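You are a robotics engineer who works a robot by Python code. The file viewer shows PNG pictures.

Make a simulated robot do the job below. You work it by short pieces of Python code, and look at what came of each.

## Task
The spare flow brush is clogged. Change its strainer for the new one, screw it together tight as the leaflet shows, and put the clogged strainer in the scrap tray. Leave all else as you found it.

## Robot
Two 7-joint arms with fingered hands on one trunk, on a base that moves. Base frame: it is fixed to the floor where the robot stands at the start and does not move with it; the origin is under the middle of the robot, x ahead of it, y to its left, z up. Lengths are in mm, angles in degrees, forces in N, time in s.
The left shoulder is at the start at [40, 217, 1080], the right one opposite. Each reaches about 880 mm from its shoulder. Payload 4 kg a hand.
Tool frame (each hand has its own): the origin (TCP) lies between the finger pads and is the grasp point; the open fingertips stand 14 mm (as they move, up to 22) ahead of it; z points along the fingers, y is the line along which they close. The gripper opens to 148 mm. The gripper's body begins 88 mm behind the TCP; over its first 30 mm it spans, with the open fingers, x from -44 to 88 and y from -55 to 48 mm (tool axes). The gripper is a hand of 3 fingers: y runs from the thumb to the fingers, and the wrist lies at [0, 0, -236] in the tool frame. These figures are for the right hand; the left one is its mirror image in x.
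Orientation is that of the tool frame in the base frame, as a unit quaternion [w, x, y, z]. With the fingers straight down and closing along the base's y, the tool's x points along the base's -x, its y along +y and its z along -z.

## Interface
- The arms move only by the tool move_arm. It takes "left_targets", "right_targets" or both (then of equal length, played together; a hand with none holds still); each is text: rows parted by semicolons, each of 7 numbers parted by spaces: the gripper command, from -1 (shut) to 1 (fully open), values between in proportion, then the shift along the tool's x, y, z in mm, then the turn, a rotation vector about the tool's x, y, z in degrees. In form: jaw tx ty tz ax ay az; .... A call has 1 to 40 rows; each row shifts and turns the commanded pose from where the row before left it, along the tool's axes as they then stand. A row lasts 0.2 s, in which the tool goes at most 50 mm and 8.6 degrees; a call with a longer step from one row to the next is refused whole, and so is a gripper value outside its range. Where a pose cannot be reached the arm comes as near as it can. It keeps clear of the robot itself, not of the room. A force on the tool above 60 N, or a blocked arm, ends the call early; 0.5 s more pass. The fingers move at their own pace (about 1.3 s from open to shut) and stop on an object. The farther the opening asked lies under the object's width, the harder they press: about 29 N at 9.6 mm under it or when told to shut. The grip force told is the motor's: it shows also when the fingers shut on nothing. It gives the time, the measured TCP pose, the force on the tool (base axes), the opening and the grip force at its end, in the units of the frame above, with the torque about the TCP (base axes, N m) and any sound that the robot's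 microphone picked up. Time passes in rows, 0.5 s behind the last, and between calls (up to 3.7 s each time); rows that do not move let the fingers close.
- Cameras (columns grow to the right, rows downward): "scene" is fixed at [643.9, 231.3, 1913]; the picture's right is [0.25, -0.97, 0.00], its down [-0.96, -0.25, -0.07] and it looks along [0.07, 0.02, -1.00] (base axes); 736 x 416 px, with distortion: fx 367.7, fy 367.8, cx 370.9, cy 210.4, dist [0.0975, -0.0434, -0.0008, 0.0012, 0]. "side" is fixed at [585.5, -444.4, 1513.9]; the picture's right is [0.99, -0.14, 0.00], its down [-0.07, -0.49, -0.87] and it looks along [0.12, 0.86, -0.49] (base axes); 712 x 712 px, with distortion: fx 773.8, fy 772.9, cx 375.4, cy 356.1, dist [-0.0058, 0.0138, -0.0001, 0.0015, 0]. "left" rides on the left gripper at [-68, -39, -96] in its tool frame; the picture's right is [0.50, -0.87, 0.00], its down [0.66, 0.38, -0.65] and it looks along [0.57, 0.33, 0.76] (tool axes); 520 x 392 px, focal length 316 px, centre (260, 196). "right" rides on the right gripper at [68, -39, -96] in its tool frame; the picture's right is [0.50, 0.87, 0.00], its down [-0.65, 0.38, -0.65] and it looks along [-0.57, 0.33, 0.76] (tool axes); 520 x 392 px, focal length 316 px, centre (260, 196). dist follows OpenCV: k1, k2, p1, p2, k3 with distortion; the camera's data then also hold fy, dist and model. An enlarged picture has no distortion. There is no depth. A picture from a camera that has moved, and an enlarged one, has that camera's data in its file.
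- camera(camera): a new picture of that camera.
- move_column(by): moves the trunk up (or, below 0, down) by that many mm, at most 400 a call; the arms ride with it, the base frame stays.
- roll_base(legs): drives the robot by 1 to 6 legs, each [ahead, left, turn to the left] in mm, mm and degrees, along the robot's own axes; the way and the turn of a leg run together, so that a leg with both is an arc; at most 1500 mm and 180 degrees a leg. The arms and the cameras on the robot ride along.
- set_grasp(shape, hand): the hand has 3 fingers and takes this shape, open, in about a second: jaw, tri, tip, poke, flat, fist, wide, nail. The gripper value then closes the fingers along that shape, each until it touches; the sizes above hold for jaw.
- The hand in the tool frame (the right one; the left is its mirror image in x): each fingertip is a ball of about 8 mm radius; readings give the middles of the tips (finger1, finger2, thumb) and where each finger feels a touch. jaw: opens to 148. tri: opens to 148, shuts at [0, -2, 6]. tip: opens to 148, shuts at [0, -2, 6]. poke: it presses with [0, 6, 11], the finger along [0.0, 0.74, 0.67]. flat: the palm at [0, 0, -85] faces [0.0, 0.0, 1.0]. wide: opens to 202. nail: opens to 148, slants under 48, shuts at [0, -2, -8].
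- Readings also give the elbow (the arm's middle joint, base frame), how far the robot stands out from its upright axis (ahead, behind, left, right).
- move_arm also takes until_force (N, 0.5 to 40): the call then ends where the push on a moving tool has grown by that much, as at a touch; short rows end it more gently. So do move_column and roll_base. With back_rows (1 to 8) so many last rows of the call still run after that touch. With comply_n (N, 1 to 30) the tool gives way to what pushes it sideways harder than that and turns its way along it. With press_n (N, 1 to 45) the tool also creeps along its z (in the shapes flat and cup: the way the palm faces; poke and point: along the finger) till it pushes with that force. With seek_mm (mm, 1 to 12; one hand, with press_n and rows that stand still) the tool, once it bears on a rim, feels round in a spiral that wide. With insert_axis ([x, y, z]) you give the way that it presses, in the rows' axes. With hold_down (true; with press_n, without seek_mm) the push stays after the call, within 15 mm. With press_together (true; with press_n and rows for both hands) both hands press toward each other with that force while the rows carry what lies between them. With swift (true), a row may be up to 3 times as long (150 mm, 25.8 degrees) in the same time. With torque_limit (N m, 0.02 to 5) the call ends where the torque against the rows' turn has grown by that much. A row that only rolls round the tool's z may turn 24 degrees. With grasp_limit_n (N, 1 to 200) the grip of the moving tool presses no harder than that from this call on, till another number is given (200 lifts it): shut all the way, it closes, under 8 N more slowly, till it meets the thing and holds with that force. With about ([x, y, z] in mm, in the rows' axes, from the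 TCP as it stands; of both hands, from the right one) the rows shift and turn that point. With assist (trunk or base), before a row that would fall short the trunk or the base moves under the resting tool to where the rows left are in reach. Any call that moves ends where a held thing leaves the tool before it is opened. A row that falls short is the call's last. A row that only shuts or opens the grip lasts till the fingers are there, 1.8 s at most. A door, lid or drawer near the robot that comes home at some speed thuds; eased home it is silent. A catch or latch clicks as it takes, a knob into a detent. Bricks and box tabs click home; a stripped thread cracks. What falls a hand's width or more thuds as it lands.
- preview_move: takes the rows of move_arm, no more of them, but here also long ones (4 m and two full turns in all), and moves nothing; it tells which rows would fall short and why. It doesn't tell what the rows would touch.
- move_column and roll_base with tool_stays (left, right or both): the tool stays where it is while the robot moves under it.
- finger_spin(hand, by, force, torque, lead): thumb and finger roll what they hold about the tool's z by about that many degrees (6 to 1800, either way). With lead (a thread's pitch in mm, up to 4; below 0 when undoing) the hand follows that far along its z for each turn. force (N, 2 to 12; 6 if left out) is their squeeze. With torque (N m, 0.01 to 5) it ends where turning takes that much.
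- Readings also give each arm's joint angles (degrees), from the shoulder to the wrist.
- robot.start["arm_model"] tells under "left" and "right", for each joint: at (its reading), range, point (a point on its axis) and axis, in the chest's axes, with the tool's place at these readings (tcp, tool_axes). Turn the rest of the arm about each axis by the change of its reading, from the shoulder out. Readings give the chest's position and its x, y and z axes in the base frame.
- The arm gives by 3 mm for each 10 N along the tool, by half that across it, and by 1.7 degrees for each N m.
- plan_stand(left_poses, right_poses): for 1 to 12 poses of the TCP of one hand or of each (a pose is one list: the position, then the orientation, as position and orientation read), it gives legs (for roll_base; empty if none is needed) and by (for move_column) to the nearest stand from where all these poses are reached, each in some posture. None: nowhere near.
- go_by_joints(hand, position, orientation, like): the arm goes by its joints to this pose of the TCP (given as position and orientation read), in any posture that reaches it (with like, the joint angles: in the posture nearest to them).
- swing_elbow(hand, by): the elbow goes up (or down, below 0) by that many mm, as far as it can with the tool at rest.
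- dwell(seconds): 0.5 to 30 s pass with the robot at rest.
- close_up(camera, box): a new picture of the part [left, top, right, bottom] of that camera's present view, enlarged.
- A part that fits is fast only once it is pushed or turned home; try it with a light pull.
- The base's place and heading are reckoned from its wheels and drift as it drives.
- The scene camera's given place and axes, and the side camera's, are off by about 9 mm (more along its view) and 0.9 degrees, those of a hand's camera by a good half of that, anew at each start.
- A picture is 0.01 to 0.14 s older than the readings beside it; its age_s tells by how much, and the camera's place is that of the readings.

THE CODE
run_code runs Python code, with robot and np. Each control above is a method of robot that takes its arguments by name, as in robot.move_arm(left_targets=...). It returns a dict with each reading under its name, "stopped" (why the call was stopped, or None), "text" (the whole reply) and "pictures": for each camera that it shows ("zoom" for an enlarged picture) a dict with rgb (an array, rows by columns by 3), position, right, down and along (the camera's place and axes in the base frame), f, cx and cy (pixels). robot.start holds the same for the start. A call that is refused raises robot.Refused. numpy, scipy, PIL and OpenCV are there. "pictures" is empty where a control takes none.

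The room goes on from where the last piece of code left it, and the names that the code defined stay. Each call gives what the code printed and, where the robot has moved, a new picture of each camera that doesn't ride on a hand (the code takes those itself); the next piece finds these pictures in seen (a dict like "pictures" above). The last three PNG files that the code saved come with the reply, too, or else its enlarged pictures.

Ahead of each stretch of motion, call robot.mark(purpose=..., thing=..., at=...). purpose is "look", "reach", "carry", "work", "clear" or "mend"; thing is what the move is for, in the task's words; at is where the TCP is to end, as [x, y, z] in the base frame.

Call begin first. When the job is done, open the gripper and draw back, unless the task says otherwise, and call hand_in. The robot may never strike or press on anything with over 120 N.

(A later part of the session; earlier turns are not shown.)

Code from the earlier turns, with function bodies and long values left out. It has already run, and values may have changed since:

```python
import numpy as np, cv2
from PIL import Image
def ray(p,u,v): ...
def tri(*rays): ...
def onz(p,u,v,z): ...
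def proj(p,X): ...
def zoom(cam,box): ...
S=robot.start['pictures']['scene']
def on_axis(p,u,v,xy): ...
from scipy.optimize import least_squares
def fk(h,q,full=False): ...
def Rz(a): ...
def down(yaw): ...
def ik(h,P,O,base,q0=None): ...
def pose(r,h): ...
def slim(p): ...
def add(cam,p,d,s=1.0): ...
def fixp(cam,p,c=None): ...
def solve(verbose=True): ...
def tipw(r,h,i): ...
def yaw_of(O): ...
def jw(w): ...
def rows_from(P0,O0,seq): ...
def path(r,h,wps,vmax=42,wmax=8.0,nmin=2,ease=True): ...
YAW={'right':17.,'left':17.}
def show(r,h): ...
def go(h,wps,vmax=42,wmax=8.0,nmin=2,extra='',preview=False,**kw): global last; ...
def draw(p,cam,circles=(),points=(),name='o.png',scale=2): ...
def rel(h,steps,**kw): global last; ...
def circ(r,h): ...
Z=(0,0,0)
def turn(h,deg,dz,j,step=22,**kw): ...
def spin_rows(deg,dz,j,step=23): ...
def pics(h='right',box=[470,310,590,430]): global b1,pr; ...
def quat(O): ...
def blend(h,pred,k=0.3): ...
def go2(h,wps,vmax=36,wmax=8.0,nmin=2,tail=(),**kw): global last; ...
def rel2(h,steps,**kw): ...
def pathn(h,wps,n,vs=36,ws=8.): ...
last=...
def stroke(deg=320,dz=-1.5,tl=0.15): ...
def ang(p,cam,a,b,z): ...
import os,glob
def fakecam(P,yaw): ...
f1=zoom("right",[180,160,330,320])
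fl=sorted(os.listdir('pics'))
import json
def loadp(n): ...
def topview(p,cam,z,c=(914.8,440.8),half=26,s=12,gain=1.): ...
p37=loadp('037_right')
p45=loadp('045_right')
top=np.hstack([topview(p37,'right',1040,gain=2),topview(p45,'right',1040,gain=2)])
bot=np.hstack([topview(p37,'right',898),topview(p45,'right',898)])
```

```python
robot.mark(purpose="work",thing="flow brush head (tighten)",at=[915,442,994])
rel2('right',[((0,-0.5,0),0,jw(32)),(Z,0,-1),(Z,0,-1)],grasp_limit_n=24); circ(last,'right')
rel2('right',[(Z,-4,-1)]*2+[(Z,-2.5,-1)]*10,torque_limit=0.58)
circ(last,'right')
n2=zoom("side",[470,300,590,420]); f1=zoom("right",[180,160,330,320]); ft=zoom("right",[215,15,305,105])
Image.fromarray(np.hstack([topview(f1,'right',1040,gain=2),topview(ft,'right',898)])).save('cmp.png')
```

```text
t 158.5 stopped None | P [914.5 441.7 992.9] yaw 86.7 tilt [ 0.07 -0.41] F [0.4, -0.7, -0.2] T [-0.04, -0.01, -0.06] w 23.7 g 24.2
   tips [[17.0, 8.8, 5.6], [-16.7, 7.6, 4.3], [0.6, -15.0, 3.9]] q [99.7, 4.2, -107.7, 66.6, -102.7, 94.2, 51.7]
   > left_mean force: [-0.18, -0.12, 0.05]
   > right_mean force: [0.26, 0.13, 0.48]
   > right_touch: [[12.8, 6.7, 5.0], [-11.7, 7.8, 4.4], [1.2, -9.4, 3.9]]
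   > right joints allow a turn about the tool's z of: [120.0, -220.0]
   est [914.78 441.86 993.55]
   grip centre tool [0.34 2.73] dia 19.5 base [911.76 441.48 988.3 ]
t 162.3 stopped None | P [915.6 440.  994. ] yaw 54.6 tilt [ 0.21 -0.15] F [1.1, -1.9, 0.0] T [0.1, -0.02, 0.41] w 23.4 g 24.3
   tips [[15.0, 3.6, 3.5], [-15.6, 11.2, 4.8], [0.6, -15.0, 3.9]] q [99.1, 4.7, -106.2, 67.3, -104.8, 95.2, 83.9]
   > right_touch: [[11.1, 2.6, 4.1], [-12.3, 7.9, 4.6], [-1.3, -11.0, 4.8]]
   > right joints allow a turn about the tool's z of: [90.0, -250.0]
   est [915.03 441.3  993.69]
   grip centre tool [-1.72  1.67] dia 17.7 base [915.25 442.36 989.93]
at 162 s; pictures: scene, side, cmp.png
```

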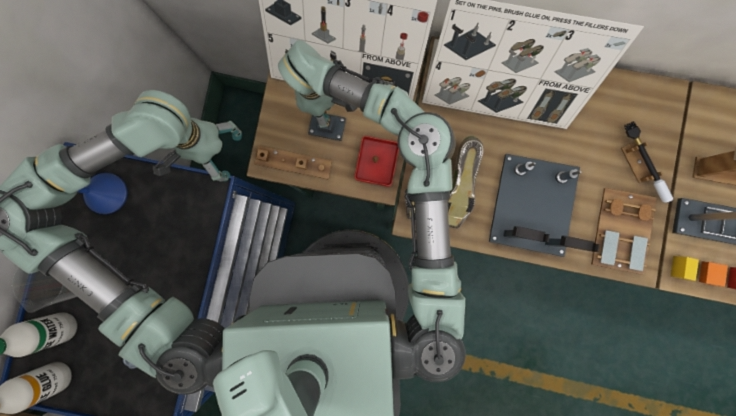

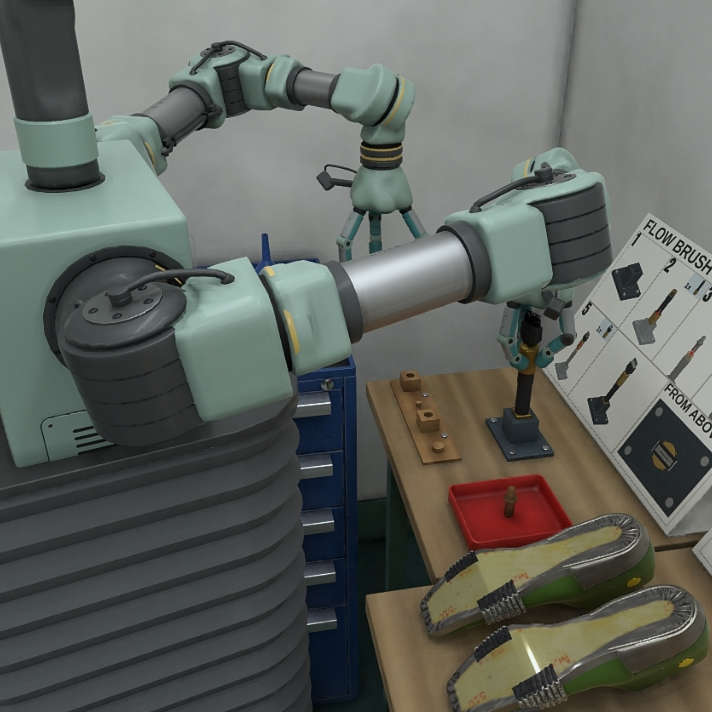

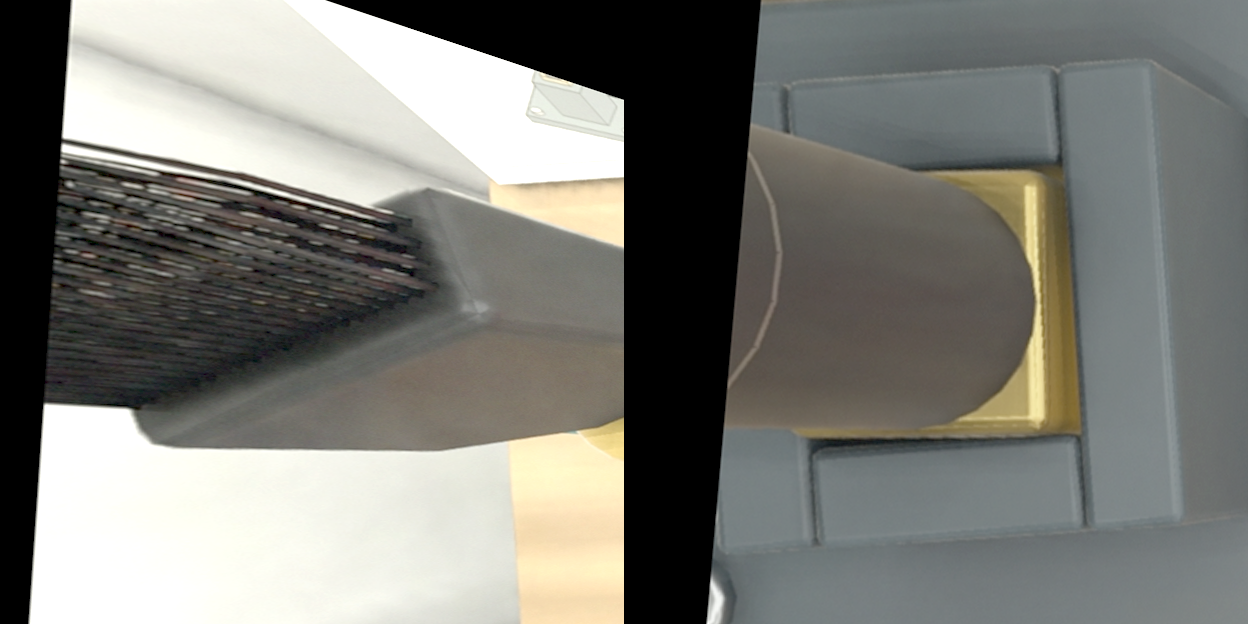

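```python
from scipy.ndimage import gaussian_filter, map_coordinates
I0=loadp('013_zoom'); I1=loadp('235_zoom'); print(I0['f'],I0['cx'],I0['cy'],I1['f'],I1['cx'],I1['cy'])
def chan(p,kind):
    im=p['rgb'].astype(float)
    return im[...,0]-im[...,2] if kind=='gold' else im.mean(-1)
def edge(p,xs,y0,y1):
    g=chan(p,'gold'); out=[]
    for x in xs:
        c=g[y0:y1,x]; d=-np.gradient(gaussian_filter(c,1.0)); i=np.argmax(d); a=max(i-3,0); w=np.clip(d[a:i+4],0,None); out.append(y0+(w*np.arange(a,a+len(w))).sum()/w.sum())
    return np.array(out)
def line(p,xs,y0,y1):
    g=gaussian_filter(chan(p,'g'),(0.7,1.0)); out=[]
    for x in xs:
        c=g[y0:y1,x]; i=np.argmax(c[3:-3]-0.5*(c[:-6]+c[6:]))+3; out.append(y0+i+0.5*(c[i-1]-c[i+1])/(c[i-1]-2*c[i]+c[i+1]-1e-9))
    return np.array(out)
def shift(box,kind='g'):
    x0,y0,x1,y1=box; a=gaussian_filter(chan(I0,kind),0.8); b=gaussian_filter(chan(I1,kind),0.8); Y,X=np.mgrid[y0:y1,x0:x1]
    f=lambda t:(map_coordinates(b,[Y+t[1],X+t[0]],order=3)*t[2]+t[3]-a[Y,X]).ravel()
    return least_squares(f,[0.1,0.1,1,0]).x[:2]
xs=np.arange(352,386); e=edge(I1,xs,425,455)-edge(I0,xs,425,455); print('sleeve bottom dy',np.median(e),e.std())
xs=np.arange(300,362); e=line(I1,xs,498,522)-line(I0,xs,498,522); print('collar line dy',np.median(e),np.percentile(e,[25,75]))
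print('socket',shift((190,635,245,705)),'handle edge',shift((262,540,380,600)),'handle foot of tube',shift((272,665,345,692),'gold'),'collar',shift((272,480,385,525)),'sleeve right',shift((385,330,415,420),'gold'))
Image.fromarray(np.hstack([cv2.resize(I['rgb'][400:540,270:410],None,fx=4,fy=4,interpolation=cv2.INTER_CUBIC) for I in(I0,I1)])).save('cmp.png')
```

```text
4587.2 -559.8 332.9 4587.2 -559.8 332.9
sleeve bottom dy 0.028571903638464846 0.14790791473663217
collar line dy 0.12041094122562868 [-0.21  0.31]
socket [0.01 0.12] handle edge [  1.91 -16.35] handle foot of tube [-0.2   0.04] collar [-0.07 -0.12] sleeve right [-0.5  0.1]
at 162 s; pictures: cmp.png
```

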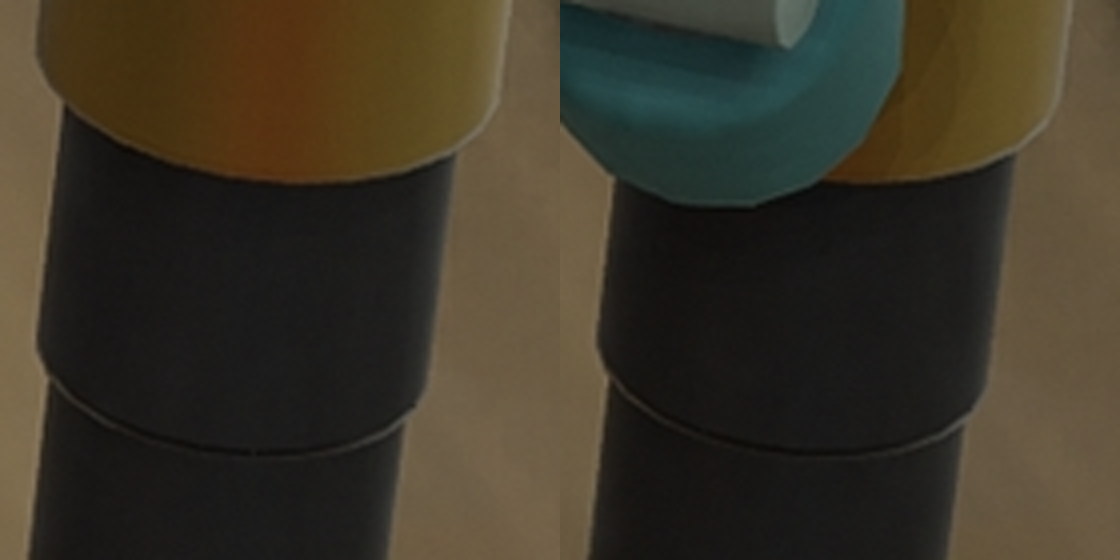

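```python
robot.mark(purpose="clear",thing="flow brush",at=[850,300,1170])
rel2('right',[(Z,0,jw(56))])
y=YAW['right']
go2('right',[((915,441,1040),y,jw(66)),((912,436,1095),y,jw(90)),((850,300,1170),y,1.0)],vmax=34)
e1=zoom("side",[380,295,580,560]); e2=zoom("scene",[245,90,405,190]); e3=zoom("side",[470,300,590,420])
```

```text
t 163.8 stopped None | P [915.9 440.4 993.5] yaw 54.0 tilt [ 0.31 -0.36] F [-0.1, -0.5, 0.2] T [0.0, 0.02, 0.05] w 55.8 g 0.2
   tips [[30.4, 17.6, 5.8], [-31.4, 18.4, 5.6], [0.3, -35.8, 5.8]] q [99.1, 4.5, -106.2, 66.8, -104.8, 95.4, 84.2]
   > left_mean force: [0.01, -0.05, -0.15]
   > right_mean force: [0.35, -0.39, -0.53]
   > right joints allow a turn about the tool's z of: [90.0, -250.0]
   est [915.29 441.03 993.63]
t 167.4 stopped None | P [ 847.   299.8 1170.7] yaw 54.0 tilt [ 0.31 -0.36] F [-0.6, -0.7, 0.0] T [0.0, -0.01, -0.01] w 146.8 g 0.0
   tips [[71.5, 41.0, 5.8], [-70.5, 41.3, 5.9], [0.6, -82.0, 5.8]] q [121.9, 26.9, -101.3, 97.9, -97.7, 110.0, 85.8]
   > right joints allow a turn about the tool's z of: [90.0, -250.0]
   est [ 849.1   299.94 1170.21]
at 167 s; pictures: scene, side, 247_zoom.png, 248_zoom.png, 249_zoom.png
```

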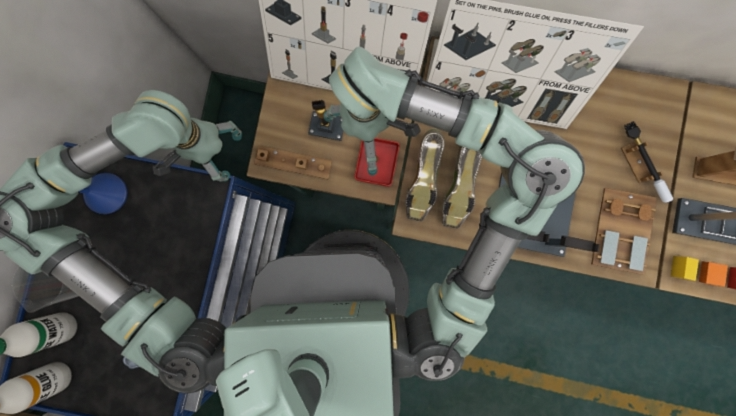

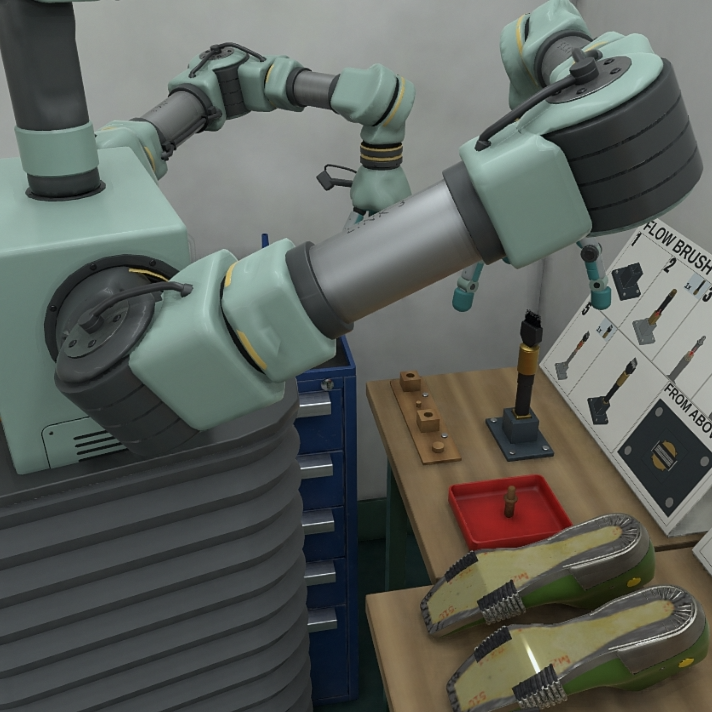

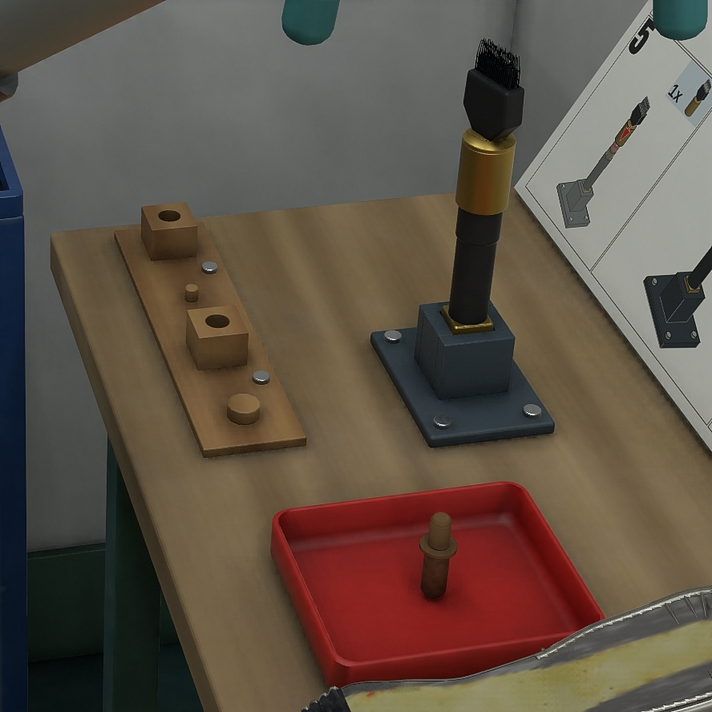

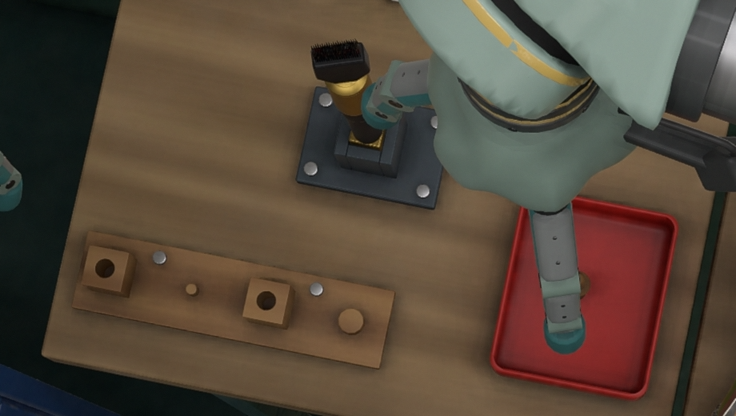

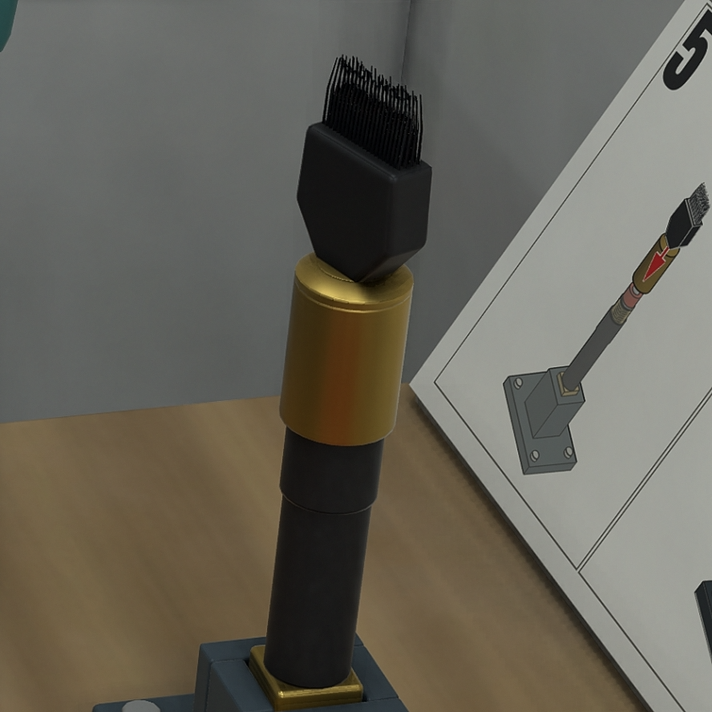

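```python
I1=e3
xs=np.arange(300,380); e=edge(I1,xs,420,455)-edge(I0,xs,420,455); print('sleeve bottom dy px',np.median(e),'collar',shift((272,480,385,525)))
now=robot.camera(camera="scene")['pictures']['scene']['rgb']
Image.fromarray(cv2.resize(np.hstack([S['rgb'][130:416,0:300],now[130:416,0:300]]),None,fx=2,fy=2,interpolation=cv2.INTER_CUBIC)).save('cmp.png')
```

```text
sleeve bottom dy px 0.15304131265114052 collar [0.34 0.18]
at 167 s; pictures: cmp.png
```

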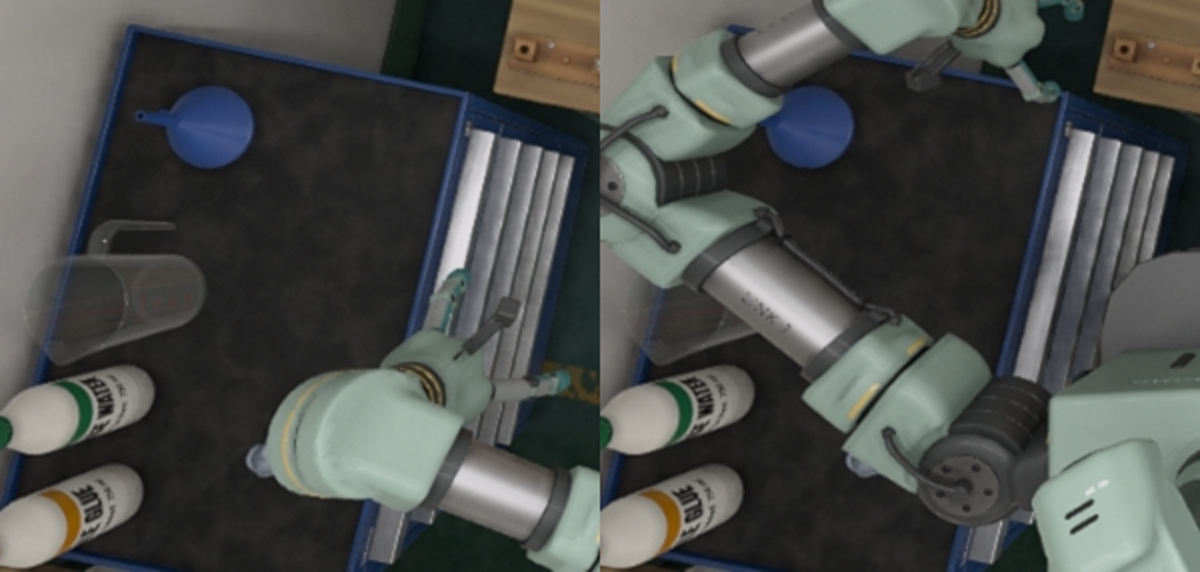

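Request:
hand_in()

```text
Handed in.
```

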